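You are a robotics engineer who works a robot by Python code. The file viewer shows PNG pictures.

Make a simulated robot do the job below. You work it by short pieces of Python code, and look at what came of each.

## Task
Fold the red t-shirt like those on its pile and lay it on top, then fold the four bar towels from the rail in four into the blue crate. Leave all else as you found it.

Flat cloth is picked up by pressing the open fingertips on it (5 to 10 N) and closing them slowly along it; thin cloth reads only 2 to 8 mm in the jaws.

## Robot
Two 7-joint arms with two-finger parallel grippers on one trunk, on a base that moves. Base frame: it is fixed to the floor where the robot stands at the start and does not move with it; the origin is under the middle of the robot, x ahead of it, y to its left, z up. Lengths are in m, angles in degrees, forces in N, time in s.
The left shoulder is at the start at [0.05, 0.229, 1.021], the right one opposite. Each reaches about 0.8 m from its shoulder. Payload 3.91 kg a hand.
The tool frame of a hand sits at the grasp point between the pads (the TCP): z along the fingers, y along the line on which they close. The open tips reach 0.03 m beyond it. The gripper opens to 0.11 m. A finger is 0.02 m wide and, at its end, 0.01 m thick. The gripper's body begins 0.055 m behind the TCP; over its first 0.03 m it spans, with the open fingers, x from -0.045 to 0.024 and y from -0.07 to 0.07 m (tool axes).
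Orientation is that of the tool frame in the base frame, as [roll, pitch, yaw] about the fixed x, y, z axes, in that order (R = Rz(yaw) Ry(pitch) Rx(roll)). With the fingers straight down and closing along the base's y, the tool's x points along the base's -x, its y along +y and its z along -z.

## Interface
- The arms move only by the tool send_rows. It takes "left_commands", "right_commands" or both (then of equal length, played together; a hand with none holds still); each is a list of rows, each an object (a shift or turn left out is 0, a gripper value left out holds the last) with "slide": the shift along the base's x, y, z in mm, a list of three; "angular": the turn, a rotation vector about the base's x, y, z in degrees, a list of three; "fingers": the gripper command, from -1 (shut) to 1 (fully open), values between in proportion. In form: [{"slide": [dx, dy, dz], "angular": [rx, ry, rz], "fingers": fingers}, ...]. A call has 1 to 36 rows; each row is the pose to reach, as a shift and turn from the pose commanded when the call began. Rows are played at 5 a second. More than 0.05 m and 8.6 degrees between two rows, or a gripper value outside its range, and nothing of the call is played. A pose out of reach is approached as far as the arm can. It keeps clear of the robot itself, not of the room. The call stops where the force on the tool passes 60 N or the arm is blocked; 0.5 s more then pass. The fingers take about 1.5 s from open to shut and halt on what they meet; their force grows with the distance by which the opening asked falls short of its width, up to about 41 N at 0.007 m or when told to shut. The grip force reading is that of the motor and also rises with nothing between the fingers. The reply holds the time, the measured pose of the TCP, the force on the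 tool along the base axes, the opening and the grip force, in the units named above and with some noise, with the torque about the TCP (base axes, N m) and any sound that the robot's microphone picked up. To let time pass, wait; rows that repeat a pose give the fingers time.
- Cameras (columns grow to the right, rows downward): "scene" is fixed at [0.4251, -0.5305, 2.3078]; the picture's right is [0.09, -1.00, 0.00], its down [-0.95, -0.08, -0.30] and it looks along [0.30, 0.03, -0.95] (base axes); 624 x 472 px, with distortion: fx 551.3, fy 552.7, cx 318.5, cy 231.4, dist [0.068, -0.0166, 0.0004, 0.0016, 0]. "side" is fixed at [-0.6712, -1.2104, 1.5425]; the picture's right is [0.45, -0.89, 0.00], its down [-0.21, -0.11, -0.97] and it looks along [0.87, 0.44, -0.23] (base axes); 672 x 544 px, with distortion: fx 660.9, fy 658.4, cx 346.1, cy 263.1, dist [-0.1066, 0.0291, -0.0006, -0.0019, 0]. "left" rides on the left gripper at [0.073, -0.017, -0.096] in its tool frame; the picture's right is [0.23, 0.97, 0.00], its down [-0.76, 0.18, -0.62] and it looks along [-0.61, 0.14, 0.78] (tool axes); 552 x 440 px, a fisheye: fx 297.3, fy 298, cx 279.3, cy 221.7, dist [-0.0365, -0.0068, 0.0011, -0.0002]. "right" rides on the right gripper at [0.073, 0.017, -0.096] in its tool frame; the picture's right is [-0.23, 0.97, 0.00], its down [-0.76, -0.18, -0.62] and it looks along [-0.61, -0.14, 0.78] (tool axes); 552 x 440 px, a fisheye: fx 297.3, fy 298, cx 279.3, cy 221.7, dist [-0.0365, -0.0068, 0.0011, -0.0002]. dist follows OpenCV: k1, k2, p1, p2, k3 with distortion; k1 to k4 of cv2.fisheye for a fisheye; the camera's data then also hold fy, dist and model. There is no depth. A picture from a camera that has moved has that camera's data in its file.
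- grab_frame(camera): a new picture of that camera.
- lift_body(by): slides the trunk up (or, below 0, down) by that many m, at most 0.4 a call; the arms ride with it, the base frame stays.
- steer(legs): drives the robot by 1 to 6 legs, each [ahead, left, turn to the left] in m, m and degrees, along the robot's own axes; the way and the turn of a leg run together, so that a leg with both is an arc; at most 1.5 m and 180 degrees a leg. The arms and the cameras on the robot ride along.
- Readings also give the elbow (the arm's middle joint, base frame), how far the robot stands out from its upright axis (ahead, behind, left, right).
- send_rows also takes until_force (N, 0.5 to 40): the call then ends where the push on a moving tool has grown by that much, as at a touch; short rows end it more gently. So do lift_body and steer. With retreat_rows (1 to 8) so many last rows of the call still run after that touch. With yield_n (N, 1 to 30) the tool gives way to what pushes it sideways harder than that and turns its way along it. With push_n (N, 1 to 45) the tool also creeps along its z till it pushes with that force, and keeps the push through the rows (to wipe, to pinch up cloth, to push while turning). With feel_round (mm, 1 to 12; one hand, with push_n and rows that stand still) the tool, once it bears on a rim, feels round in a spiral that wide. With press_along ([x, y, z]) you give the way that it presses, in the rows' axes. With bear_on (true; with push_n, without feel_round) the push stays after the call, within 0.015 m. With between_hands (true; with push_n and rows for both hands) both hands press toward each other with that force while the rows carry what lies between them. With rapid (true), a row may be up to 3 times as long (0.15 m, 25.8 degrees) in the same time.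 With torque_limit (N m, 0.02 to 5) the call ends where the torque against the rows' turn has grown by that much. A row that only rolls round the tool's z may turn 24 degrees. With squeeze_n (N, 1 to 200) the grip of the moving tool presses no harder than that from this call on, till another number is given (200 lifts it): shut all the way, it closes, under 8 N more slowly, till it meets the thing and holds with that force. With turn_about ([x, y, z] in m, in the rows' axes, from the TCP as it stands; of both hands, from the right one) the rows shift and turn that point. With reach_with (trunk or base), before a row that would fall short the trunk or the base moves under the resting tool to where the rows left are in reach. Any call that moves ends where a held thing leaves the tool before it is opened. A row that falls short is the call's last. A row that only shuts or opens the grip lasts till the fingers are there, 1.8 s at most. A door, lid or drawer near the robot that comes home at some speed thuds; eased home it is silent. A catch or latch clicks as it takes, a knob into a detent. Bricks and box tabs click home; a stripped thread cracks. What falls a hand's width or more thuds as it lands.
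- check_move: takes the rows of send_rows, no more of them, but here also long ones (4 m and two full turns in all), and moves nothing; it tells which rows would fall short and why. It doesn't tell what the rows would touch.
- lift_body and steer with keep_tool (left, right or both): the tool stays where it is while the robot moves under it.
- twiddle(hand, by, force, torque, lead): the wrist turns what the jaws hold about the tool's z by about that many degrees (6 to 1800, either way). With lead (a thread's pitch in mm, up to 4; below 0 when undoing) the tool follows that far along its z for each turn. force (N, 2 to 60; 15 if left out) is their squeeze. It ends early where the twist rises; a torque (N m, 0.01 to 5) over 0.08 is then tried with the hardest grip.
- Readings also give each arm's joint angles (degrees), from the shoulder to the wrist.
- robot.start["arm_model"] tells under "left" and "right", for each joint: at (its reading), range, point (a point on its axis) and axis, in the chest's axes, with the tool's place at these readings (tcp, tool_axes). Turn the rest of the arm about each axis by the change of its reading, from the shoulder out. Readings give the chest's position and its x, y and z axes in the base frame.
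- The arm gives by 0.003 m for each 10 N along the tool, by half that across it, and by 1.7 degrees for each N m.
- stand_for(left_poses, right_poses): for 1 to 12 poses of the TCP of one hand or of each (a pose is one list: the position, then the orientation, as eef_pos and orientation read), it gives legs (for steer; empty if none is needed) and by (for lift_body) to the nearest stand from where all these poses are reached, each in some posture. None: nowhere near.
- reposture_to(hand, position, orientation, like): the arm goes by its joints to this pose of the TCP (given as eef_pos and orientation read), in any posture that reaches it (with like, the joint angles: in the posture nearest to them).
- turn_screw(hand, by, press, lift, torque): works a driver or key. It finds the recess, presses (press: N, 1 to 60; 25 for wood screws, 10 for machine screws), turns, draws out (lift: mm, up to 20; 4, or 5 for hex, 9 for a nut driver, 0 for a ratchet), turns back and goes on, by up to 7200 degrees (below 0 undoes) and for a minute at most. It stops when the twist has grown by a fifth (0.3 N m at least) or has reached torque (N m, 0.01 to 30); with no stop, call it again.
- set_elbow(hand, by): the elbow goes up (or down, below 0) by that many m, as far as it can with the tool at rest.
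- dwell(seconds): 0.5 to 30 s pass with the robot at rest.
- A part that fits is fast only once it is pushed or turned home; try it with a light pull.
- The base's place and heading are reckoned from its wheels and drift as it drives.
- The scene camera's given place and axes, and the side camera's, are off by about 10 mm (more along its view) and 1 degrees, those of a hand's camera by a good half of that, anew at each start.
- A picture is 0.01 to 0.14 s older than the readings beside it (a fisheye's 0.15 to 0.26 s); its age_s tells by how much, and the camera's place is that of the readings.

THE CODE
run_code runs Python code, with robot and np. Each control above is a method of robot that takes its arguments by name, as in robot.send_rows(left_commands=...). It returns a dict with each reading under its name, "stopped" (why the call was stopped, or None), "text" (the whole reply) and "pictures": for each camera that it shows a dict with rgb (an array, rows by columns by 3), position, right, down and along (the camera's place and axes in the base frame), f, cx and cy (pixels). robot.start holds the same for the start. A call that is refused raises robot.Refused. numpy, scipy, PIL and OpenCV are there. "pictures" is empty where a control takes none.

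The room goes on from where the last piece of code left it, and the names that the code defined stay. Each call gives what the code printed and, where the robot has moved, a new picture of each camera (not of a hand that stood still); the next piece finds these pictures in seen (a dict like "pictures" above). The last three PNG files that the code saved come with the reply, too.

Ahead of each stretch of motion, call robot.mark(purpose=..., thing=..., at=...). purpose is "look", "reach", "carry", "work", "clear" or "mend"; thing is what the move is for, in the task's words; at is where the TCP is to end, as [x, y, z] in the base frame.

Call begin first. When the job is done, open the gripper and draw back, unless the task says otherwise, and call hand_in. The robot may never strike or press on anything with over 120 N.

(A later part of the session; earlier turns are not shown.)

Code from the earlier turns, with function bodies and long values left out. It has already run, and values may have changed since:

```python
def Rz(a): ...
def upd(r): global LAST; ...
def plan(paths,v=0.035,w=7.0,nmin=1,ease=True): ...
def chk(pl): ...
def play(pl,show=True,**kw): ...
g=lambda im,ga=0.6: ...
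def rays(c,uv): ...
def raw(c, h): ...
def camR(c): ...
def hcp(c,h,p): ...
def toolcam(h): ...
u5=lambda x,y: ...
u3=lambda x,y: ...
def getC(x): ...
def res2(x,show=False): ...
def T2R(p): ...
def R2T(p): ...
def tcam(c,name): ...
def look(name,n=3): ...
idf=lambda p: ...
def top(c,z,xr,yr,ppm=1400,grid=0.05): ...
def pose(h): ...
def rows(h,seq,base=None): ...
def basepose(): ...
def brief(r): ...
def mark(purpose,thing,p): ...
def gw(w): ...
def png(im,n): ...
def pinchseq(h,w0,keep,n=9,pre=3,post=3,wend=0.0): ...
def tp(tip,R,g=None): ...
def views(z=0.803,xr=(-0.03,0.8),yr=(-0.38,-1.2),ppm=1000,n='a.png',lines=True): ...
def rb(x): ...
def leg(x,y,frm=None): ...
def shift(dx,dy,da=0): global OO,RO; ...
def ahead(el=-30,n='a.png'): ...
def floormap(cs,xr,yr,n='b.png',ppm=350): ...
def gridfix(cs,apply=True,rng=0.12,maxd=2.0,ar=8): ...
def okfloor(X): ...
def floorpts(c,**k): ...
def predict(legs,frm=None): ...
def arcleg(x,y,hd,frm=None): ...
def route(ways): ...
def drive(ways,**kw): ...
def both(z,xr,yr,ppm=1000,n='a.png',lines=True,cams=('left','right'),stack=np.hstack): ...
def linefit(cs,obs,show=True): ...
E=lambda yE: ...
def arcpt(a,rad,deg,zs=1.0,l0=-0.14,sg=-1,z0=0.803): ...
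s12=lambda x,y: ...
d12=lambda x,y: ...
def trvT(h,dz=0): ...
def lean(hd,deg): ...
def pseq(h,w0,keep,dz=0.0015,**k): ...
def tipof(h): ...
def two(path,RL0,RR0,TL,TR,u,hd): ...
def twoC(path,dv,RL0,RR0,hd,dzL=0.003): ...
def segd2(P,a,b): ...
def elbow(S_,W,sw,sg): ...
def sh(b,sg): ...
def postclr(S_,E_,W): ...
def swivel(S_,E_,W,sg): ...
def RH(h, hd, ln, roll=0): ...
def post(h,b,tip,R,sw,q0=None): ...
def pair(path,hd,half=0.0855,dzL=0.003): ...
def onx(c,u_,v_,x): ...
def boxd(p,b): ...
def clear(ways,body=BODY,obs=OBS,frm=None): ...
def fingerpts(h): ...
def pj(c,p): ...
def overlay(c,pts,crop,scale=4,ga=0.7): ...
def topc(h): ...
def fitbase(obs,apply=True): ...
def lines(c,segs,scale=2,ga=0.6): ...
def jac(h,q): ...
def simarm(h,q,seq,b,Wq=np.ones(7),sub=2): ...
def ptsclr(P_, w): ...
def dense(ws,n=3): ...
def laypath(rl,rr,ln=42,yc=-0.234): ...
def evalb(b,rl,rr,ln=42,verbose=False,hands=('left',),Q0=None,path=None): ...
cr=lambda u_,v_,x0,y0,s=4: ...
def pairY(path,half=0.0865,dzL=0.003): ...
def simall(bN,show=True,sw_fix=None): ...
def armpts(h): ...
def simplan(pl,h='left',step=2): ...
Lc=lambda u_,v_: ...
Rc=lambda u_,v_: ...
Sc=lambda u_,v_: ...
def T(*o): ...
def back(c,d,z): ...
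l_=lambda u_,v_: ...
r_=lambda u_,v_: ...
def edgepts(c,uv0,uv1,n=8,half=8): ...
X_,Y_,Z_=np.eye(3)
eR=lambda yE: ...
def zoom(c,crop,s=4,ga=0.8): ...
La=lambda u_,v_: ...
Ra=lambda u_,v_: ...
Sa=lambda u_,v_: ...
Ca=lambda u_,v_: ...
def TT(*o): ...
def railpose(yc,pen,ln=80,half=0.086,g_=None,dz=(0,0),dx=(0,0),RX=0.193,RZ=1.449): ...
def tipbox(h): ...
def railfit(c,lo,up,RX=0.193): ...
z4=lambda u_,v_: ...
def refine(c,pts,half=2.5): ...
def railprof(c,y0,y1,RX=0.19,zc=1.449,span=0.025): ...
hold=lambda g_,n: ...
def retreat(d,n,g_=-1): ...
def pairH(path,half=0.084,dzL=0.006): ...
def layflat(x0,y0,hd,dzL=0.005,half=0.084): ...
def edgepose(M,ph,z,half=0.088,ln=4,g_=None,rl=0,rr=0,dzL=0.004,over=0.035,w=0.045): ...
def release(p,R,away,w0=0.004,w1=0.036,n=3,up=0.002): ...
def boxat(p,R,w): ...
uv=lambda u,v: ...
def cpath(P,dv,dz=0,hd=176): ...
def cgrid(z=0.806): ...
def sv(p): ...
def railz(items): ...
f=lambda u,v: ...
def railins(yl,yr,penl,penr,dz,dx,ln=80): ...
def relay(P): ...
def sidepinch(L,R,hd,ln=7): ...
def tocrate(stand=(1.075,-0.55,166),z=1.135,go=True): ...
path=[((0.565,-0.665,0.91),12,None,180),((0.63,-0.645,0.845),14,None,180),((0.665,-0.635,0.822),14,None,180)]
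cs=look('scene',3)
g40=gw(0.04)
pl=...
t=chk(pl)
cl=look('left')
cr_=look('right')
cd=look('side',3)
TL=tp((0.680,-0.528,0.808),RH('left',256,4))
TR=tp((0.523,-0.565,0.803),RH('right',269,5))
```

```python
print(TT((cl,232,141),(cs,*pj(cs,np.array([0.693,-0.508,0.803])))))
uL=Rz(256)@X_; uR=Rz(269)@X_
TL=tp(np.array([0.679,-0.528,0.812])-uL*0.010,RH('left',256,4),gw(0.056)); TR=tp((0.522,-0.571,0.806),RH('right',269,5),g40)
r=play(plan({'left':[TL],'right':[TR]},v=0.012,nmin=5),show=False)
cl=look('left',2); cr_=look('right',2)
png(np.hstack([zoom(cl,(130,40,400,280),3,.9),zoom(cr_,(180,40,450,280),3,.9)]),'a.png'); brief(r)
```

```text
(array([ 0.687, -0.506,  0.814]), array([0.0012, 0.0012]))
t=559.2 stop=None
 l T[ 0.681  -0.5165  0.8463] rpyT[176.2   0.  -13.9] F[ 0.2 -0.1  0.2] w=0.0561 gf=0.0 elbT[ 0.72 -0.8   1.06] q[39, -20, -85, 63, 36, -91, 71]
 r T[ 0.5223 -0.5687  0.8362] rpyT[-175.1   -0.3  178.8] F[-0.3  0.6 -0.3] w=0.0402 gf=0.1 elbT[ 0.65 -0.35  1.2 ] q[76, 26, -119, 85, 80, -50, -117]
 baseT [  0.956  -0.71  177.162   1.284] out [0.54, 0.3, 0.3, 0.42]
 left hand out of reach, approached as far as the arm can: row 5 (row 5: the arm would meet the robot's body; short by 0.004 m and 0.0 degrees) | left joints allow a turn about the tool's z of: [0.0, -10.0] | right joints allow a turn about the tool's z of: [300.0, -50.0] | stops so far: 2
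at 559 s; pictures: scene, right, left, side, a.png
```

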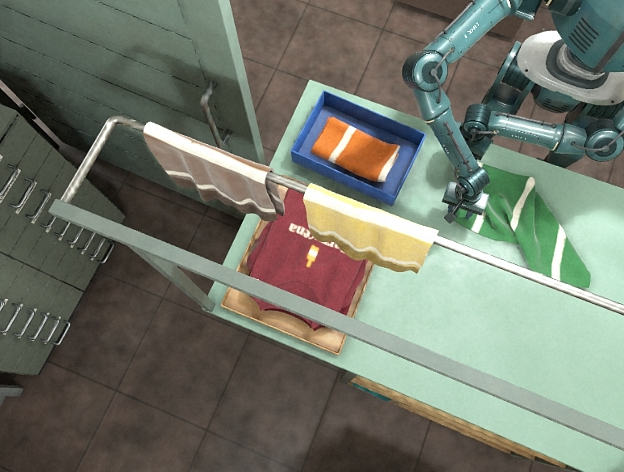

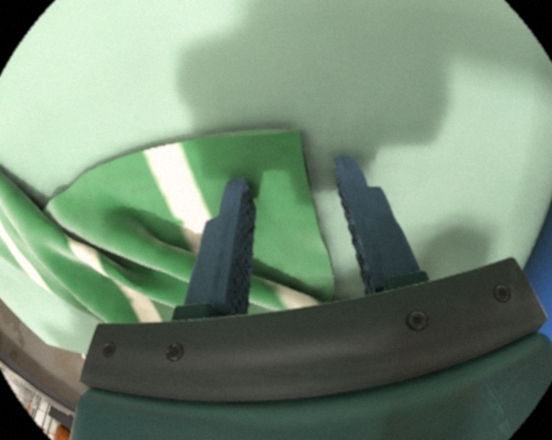

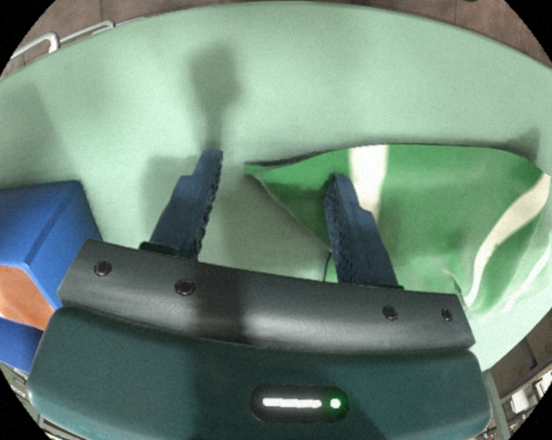

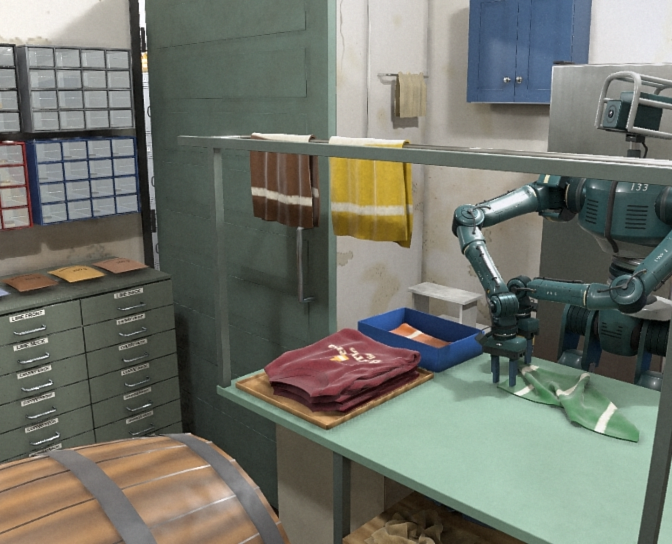

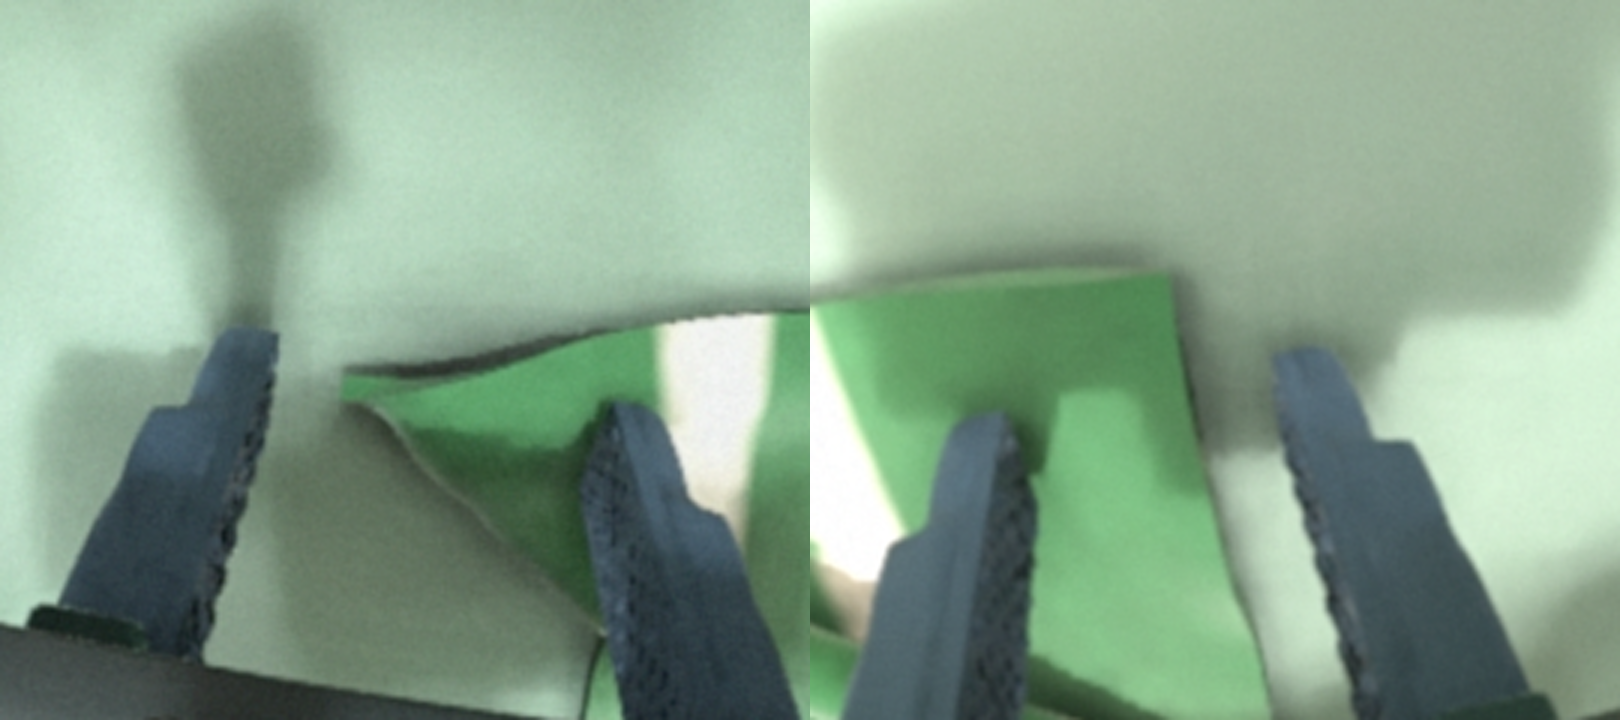

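```python
r=upd(robot.set_elbow(hand='left',by=0.07)); brief(r)
pl={'left':pseq('left',0.056,uL,dz=0.0015,n=9,pre=5,post=3),'right':pseq('right',0.04,uR,dz=0.0015,n=9,pre=5,post=3)}
p,R=pose('left'); 
pl['left']=[(q[0]-[0,0,min(0.005,0.003*(i+1))],q[1],q[2]) for i,q in enumerate(pl['left'])]
t=chk({h:[(q[0]-[0,0,0.005],q[1],q[2]) for q in pl[h]] for h in pl}); print(t)
if t.startswith('every'):
    r=play(pl,push_n=7,squeeze_n=18); print(tipof('left'),tipof('right'))
    cl=look('left',2); cr_=look('right',2)
    png(np.hstack([zoom(cl,(130,40,400,280),3,.9),zoom(cr_,(180,40,450,280),3,.9)]),'a.png')
```

```text
t=559.7 stop=None
 l T[ 0.6809 -0.5167  0.8464] rpyT[176.2   0.  -13.9] F[0.2 0.2 0. ] w=0.0561 gf=0.0 elbT[ 0.72 -0.8   1.06] q[39, -20, -85, 63, 36, -91, 71]
 r T[ 0.5224 -0.5685  0.8364] rpyT[-175.1   -0.3  178.8] F[-0.4  0.5 -0.3] w=0.0402 gf=0.1 elbT[ 0.65 -0.35  1.2 ] q[76, 26, -119, 85, 80, -50, -117]
 baseT [  0.956  -0.71  177.162   1.284] out [0.54, 0.3, 0.3, 0.42]
 left hand out of reach, approached as far as the arm can: row 1 | stops so far: 2
every row is in reach
t=563.8 stop=None
 l T[ 0.6747 -0.5425  0.8374] rpyT[175.9   0.7 -13.9] F[-0.6 -2.   9.1] w=0.0048 gf=31.2 elbT[ 0.72 -0.83  1.05] q[38, -15, -85, 68, 35, -92, 71]
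 r T[ 0.5206 -0.5865  0.8332] rpyT[-175.2   -0.3  179.1] F[-0.8  2.7  6.9] w=0.0060 gf=16.0 elbT[ 0.64 -0.36  1.2 ] q[74, 23, -118, 83, 80, -51, -116]
 baseT [  0.957  -0.711 177.162   1.284] out [0.54, 0.3, 0.3, 0.41]
 left joints allow a turn about the tool's z of: [260.0, -50.0] | right joints allow a turn about the tool's z of: [300.0, -50.0] | stops so far: 2
[ 0.6738 -0.5445  0.8075] [ 0.5204 -0.589   0.8033]
at 564 s; pictures: scene, right, left, side, a.png
```

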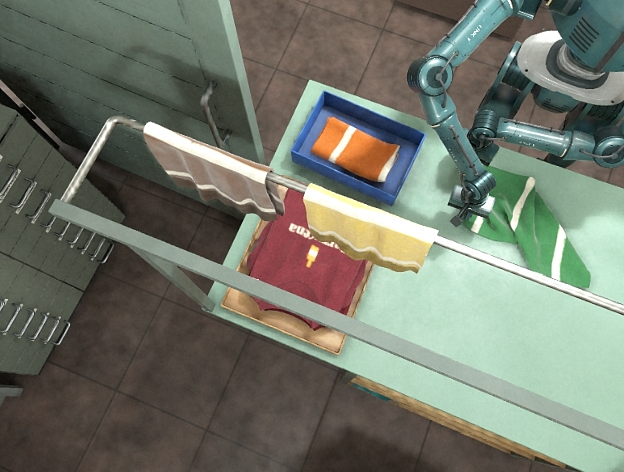

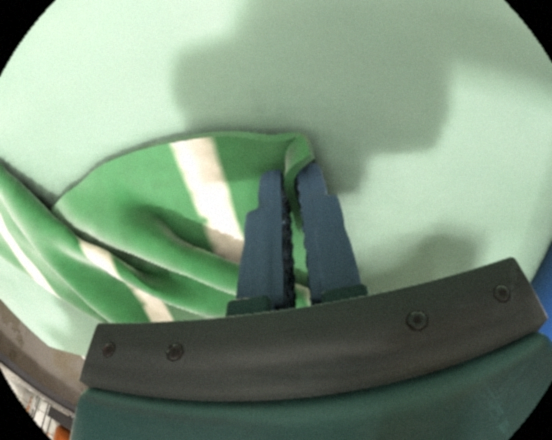

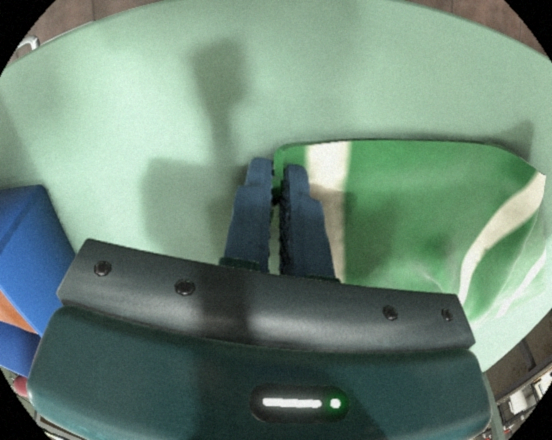

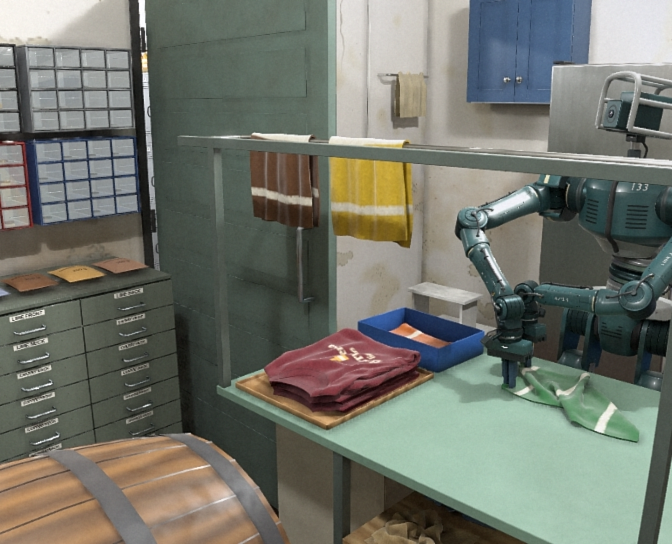

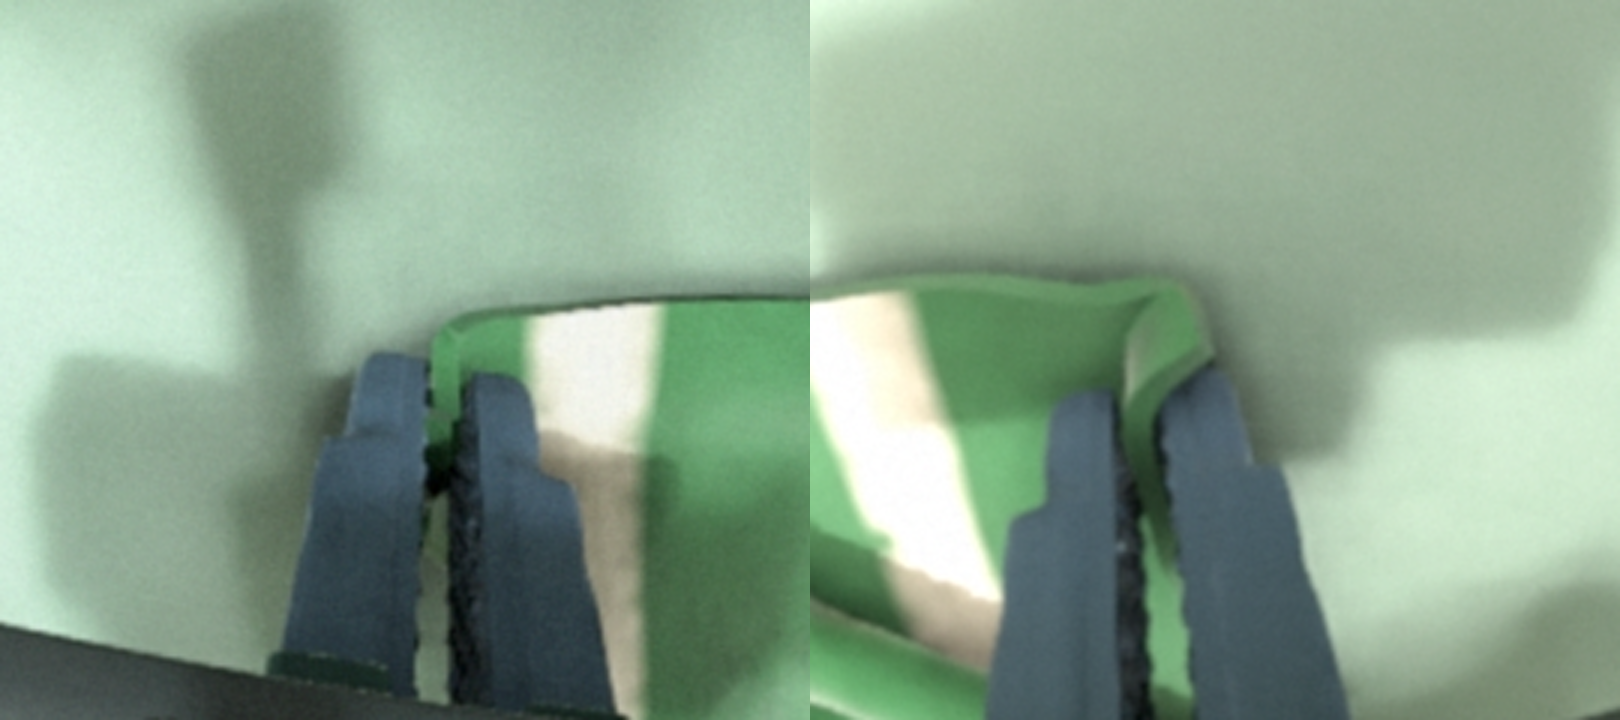

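```python
def cat(*ps): return {h:sum([p[h] for p in ps],[]) for h in ('left','right')}
tL,tR=tipof('left'),tipof('right')
w1={'left':[tp(tL+[-0.002,-0.012,0.075],RH('left',262,5))],'right':[tp(tR+[-0.008,-0.005,0.075],RH('right',270,5))]}
pl=plan(cat(w1,pairH([((0.575,-0.62,1.02),10,None,256)],0.089,0.0),pairH([((0.53,-0.68,1.16),20,None,220),((0.47,-0.735,1.275),45,None,180)],0.092,0.0)),v=0.033,w=6.5)
t=chk(pl); print(len(pl['left']),t); simplan(pl,'left',4); simplan(pl,'right',4)
mark('mend','green bar towel, hung straight',pl['left'][-1][0])
if t.startswith('every'): r=play(pl)
cl=look('left'); cr_=look('right'); cd=look('side',3)
png(zoom(cd,(470,170,650,440),4,0.8),'a.png')
```

```text
23 every row is in reach
l 0 [ 39. -15. -84.  71.  35. -94.  73.] [ 0.714 -0.828  1.056] [ 0.68 -0.53  1.04] 43 [1.17  1.003 0.996 0.78  0.781 0.858]
l 4 [  45.  -12.  -76.   90.   42. -114.   80.] [ 0.685 -0.844  1.075] [ 0.67 -0.55  1.15] 43 [1.17  0.997 0.99  0.791 0.792 0.868]
l 8 [  52.   -6.  -67.  107.   52. -133.   78.] [ 0.654 -0.872  1.1  ] [ 0.67 -0.61  1.25] 44 [1.17  0.999 0.992 0.828 0.829 0.91 ]
l 12 [  65.    2.  -58.  116.   64. -142.   55.] [ 0.61  -0.917  1.162] [ 0.66 -0.68  1.34] 52 [1.17  1.011 1.004 0.861 0.862 0.95 ]
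l 16 [  78.   15.  -55.  121.   65. -137.   24.] [ 0.593 -0.985  1.232] [ 0.65 -0.74  1.4 ] 62 [1.17  1.059 1.052 0.901 0.879 0.979]
l 20 [  85.   29.  -54.  123.   58. -122.   -9.] [ 0.611 -1.061  1.272] [ 0.64 -0.8   1.43] 68 [1.17  1.135 1.128 0.943 0.883 0.998]
l 22 [  85.   34.  -53.  123.   56. -114.  -19.] [ 0.622 -1.084  1.274] [ 0.63 -0.83  1.43] 68 [1.17  1.16  1.153 0.955 0.882 1.001]
r 0 [  76.   24. -117.   85.   81.  -52. -116.] [ 0.644 -0.356  1.205] [ 0.52 -0.57  1.04] 107 
r 4 [  88.   29. -112.   95.   89.  -61. -112.] [ 0.646 -0.331  1.266] [ 0.51 -0.57  1.15] 105 
r 8 [  97.   33. -106.   99.   96.  -67. -102.] [ 0.659 -0.312  1.313] [ 0.5  -0.56  1.25] 102 
r 12 [ 107.   36. -101.  103.   98.  -69.  -76.] [ 0.675 -0.301  1.357] [ 0.52 -0.56  1.34] 101 
r 16 [ 116.   36. -100.  109.   91.  -69.  -46.] [ 0.689 -0.303  1.397] [ 0.56 -0.58  1.4 ] 104 
r 20 [ 124.   29. -100.  113.   80.  -75.  -13.] [ 0.693 -0.333  1.439] [ 0.61 -0.62  1.43] 111 
r 22 [ 127.   26. -100.  114.   78.  -79.   -2.] [ 0.692 -0.351  1.453] [ 0.63 -0.64  1.43] 114 
t=569.0 stop=None
 l T[ 0.4915 -0.8273  1.293 ] rpyT[135.3  -0.3 -89.7] F[ 0.6 -0.3 -1. ] w=0.0051 gf=18.1 elbT[ 0.68 -1.12  1.41] q[121, 43, -94, 123, 74, -87, -6]
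 r T[ 0.4926 -0.6435  1.2926] rpyT[-134.6    0.3   90.2] F[ 1.4 -0.1 -1.8] w=0.0030 gf=17.0 elbT[ 0.69 -0.35  1.45] q[126, 26, -100, 115, 77, -79, -1]
 baseT [  0.956  -0.71  177.162   1.283] out [0.5, 0.3, 0.48, 0.41]
 left joints allow a turn about the tool's z of: [170.0, -190.0] | right joints allow a turn about the tool's z of: [190.0, -170.0] | stops so far: 2
at 572 s; pictures: scene, right, left, side, a.png
```

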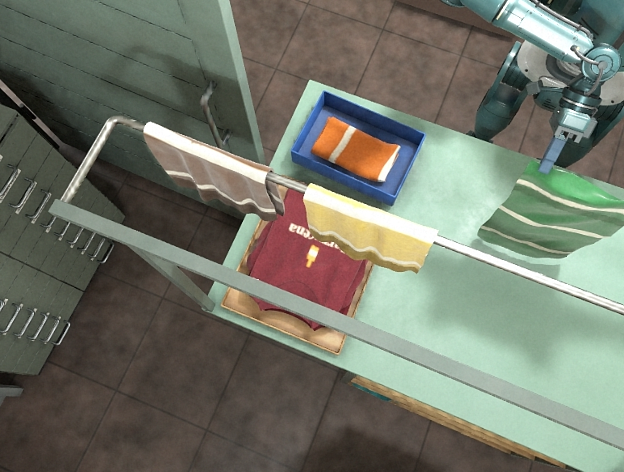

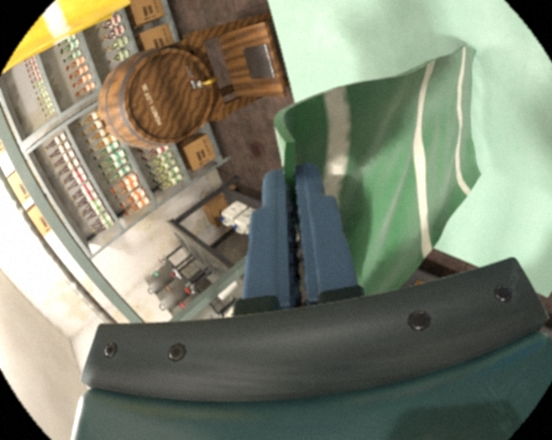

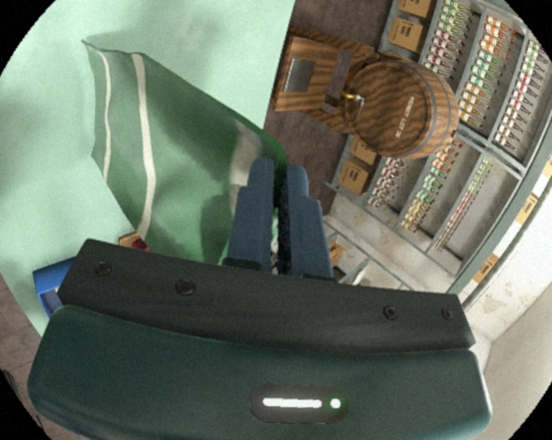

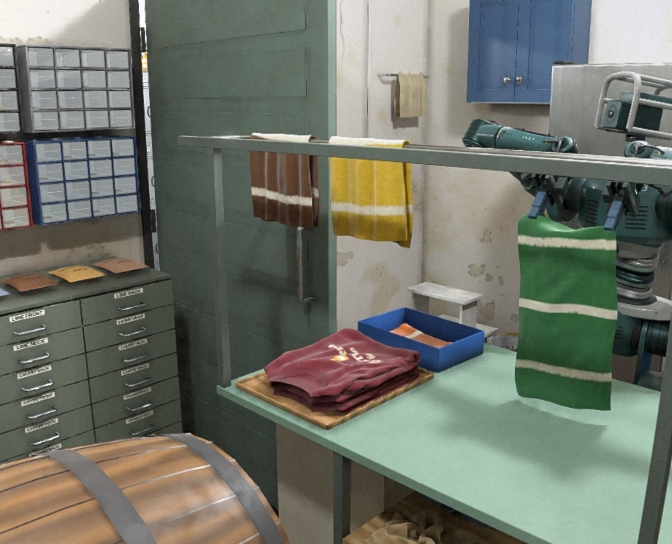

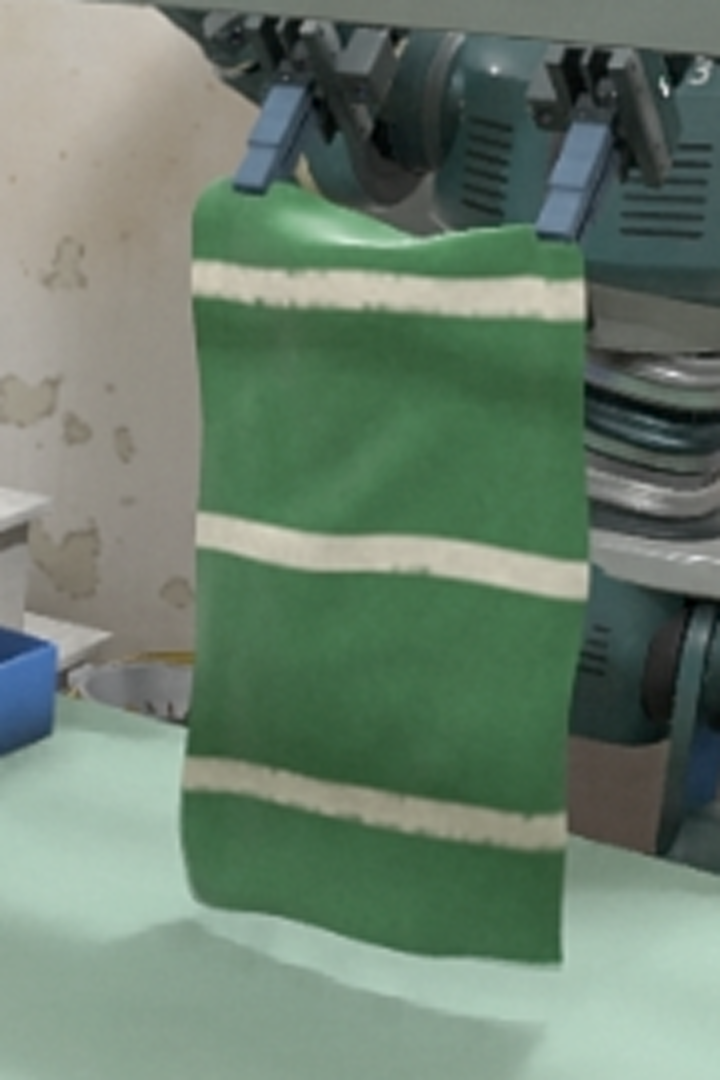

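```python
print('left corner',TT((cl,82,40),(cd,470+561/4,170+964/4),(cr_,481,174)),'right corner',TT((cr_,467,46),(cd,470+200/4,170+905/4),(cl,93,156)))
print('stripe ends', onx(cd,470+585/4,170+301/4,0.455),onx(cd,470+192/4,170+278/4,0.455),onx(cd,470+587/4,170+580/4,0.455),onx(cd,470+197/4,170+530/4,0.455))
print(tipof('left'),tipof('right'),onx(cd,470+555/4,170+238/4,0.468),onx(cd,470+250/4,170+191/4,0.468))
```

```text
left corner (array([ 0.497, -0.865,  0.833]), array([0.0084, 0.0049, 0.0051])) right corner (array([ 0.466, -0.635,  0.815]), array([0.0049, 0.0111, 0.0095]))
stripe ends [ 0.455  -0.8565  1.2408] [ 0.455  -0.6163  1.219 ] [ 0.455  -0.8735  1.0839] [ 0.455  -0.6307  1.0627]
[ 0.4704 -0.8275  1.2717] [ 0.4712 -0.6437  1.2715] [ 0.468  -0.8316  1.2708] [ 0.468  -0.6444  1.2741]
at 572 s; pictures: none, as the robot has not moved
```

```python
def two(x,z,ln,dxl,dzl,yc=-0.725,half=0.093):
    return {'left':[tp((x+dxl,yc-half,z+dzl),RH('left',180,ln))],'right':[tp((x,yc+half,z),RH('right',180,ln))]}
pl=plan(cat(two(0.458,1.266,45,-0.004,-0.014,-0.73),two(0.50,1.215,40,-0.004,-0.016),two(0.575,1.135,27,0,-0.016),two(0.66,1.045,13,0,-0.016),two(0.668,1.012,7,0,-0.016)),v=0.024,w=5)
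t=chk(pl); print(len(pl['left']),t)
mark('work','green bar towel, folded in half',(0.47,-0.818,0.85))
if t.startswith('every'): r=play(pl)
cl=look('left'); cr_=look('right'); cd=look('side',3); cs=look('scene',3)
png(np.hstack([g(top(c,z,(0.38,0.75),(-0.55,-0.95),1500),.7) for c,z in ((cr_,0.803),(cl,0.807))]),'a.png'); png(zoom(cd,(495,305,660,440),7,0.8),'b.png')
```

```text
17 left hand would fall short: row 13, 14 (row 13: joint 4 at its end (1 is at the shoulder); short by 0.011 m and 1.0 degrees; another posture of the arm reaches the last pose; with reach_with the robot looks for a place from which the rows are in reach)
at 572 s; pictures: scene, side, a.png, b.png
```

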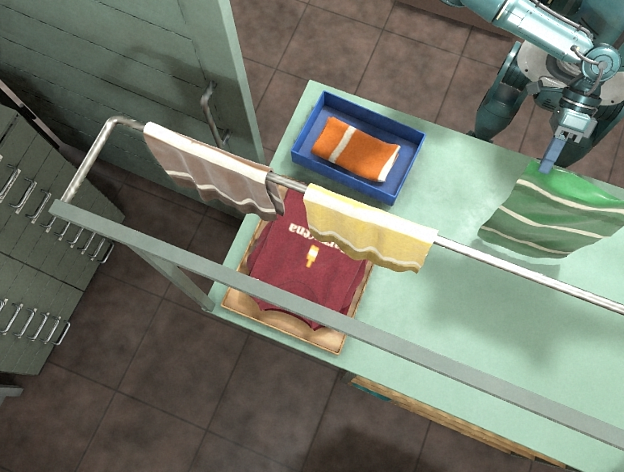

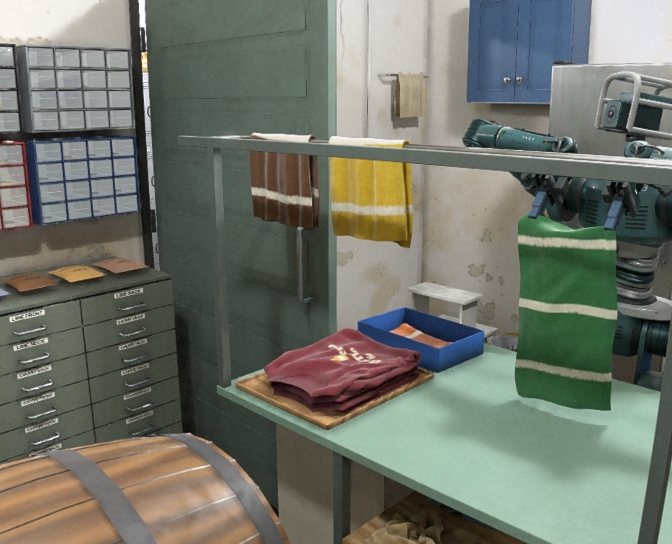

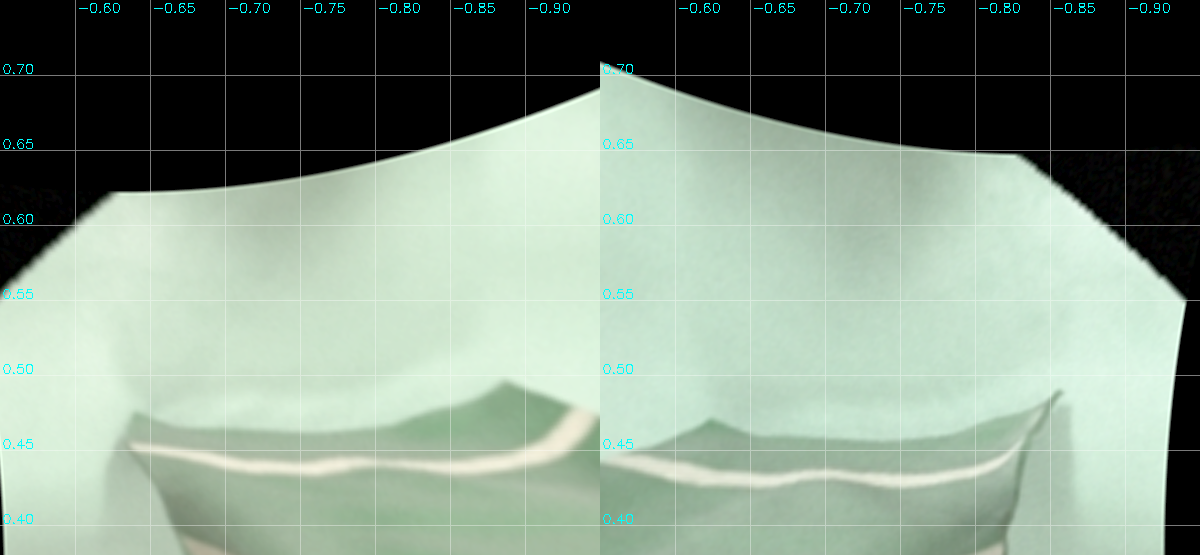

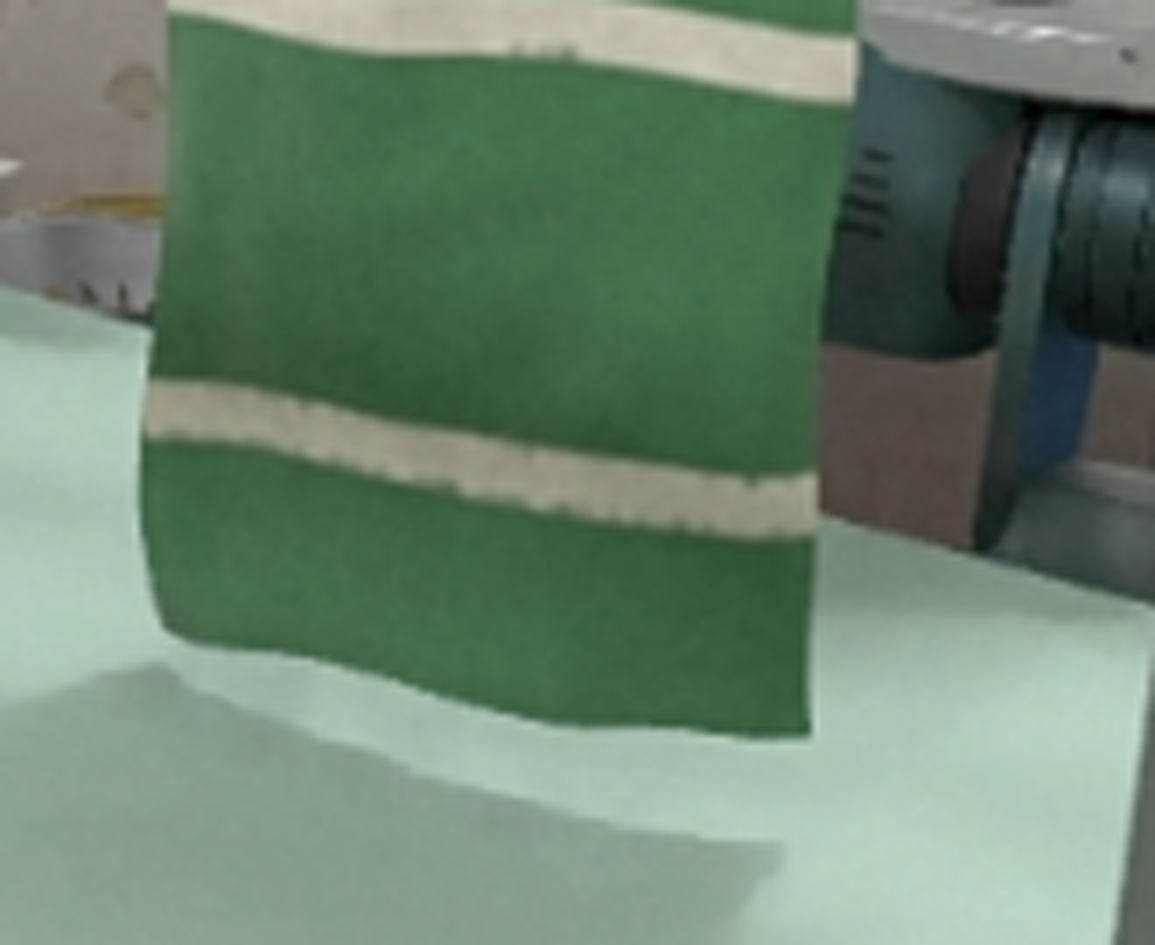

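```python
pl=plan(cat(two(0.455,1.268,45,-0.004,-0.014,-0.73),two(0.505,1.228,36,-0.004,-0.016),two(0.575,1.14,20,0,-0.016),two(0.655,1.048,4,0,-0.016),two(0.668,1.012,1,0,-0.016)),v=0.024,w=5)
t=chk(pl); print(len(pl['left']),t)
if t.startswith('every'): r=play(pl)
cl=look('left'); cr_=look('right'); cd=look('side',3); cs=look('scene',3)
png(np.hstack([g(top(c,z,(0.38,0.75),(-0.55,-0.95),1500),.7) for c,z in ((cr_,0.803),(cl,0.807))]),'a.png'); png(zoom(cd,(495,305,660,440),7,0.8),'b.png')
```

```text
17 every row is in reach
t=576.1 stop=None
 l T[ 0.6688 -0.8179  1.0255] rpyT[178.7   0.2 -89.9] F[ 0.1  0.2 -0.3] w=0.0048 gf=17.5 elbT[ 0.64 -1.11  1.28] q[91, 40, -108, 137, 76, -78, 11]
 r T[ 0.6682 -0.632   1.0418] rpyT[-179.2   -0.3   89.8] F[ 0.5  0.6 -0.2] w=0.0030 gf=17.1 elbT[ 0.64 -0.35  1.33] q[101, 25, -112, 130, 86, -71, 11]
 baseT [  0.956  -0.71  177.162   1.284] out [0.39, 0.3, 0.48, 0.41]
 left joints allow a turn about the tool's z of: [180.0, -160.0] | right joints allow a turn about the tool's z of: [160.0, -180.0] | stops so far: 2
at 577 s; pictures: scene, right, left, side, a.png, b.png
```

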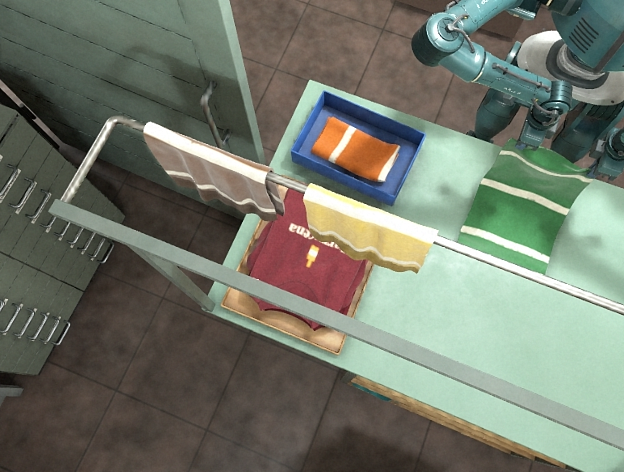

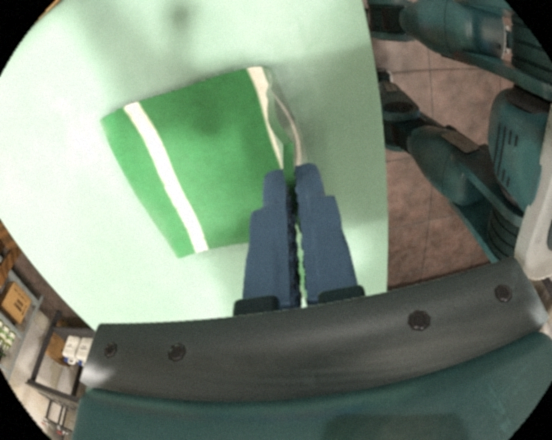

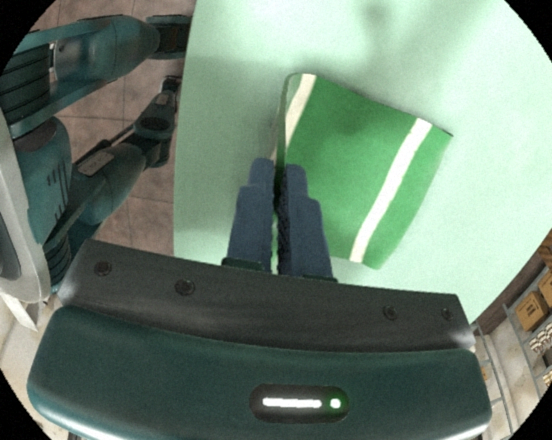

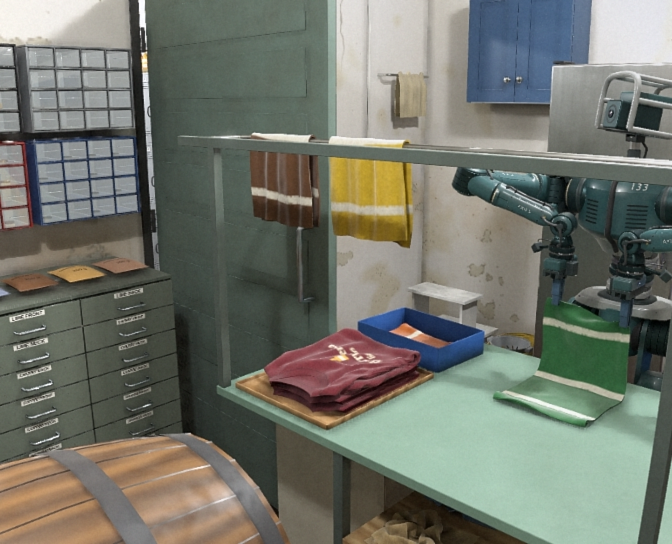

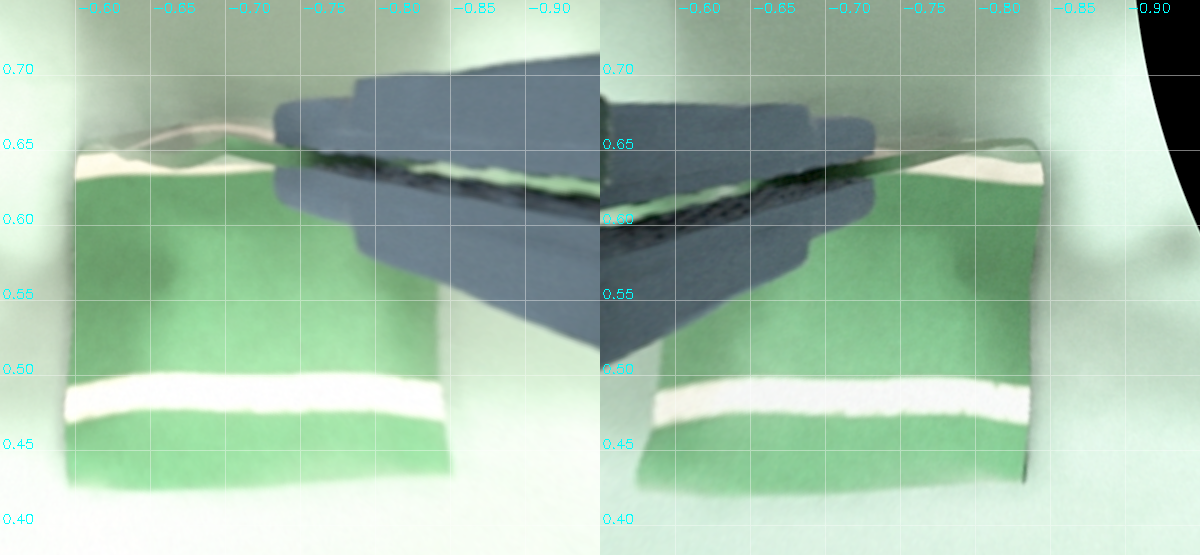

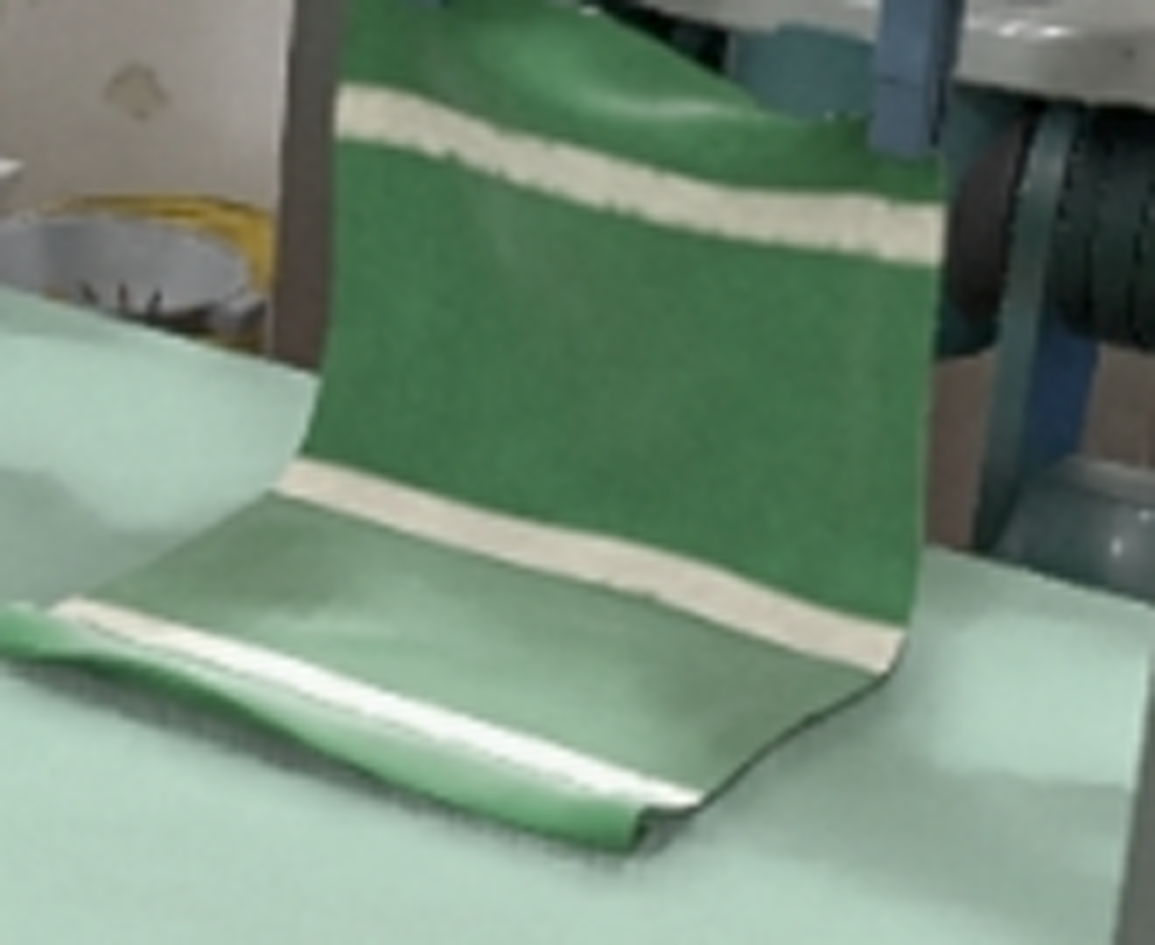

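```python
pl=plan(cat(two(0.668,1.07,0,0,-0.016),two(0.665,1.14,2,0,-0.016)),v=0.02,w=5)
t=chk(pl); print(len(pl['left']),t)
mark('mend','green bar towel, curled end',pl['left'][-1][0])
if t.startswith('every'): r=play(pl)
cl=look('left'); cr_=look('right'); cd=look('side',3)
png(np.hstack([g(top(c,z,(0.38,0.75),(-0.55,-0.95),1500),.7) for c,z in ((cr_,0.803),(cl,0.807))]),'a.png'); png(zoom(cd,(485,305,650,440),7,0.8),'b.png')
```

```text
8 every row is in reach
t=578.7 stop=None
 l T[ 0.6662 -0.8177  1.1537] rpyT[178.3  -0.4 -90. ] F[ 0.3  0.2 -0.5] w=0.0048 gf=18.2 elbT[ 0.65 -1.12  1.36] q[108, 42, -93, 137, 104, -87, 8]
 r T[ 0.6668 -0.6324  1.1707] rpyT[-178.     0.2   90.4] F[-0.1  0.6 -0.7] w=0.0030 gf=17.1 elbT[ 0.67 -0.33  1.4 ] q[115, 29, -96, 129, 109, -81, 4]
 baseT [  0.956  -0.71  177.162   1.283] out [0.37, 0.3, 0.48, 0.42]
 left joints allow a turn about the tool's z of: [180.0, -170.0] | right joints allow a turn about the tool's z of: [210.0, -180.0] | stops so far: 2
at 580 s; pictures: scene, right, left, side, a.png, b.png
```

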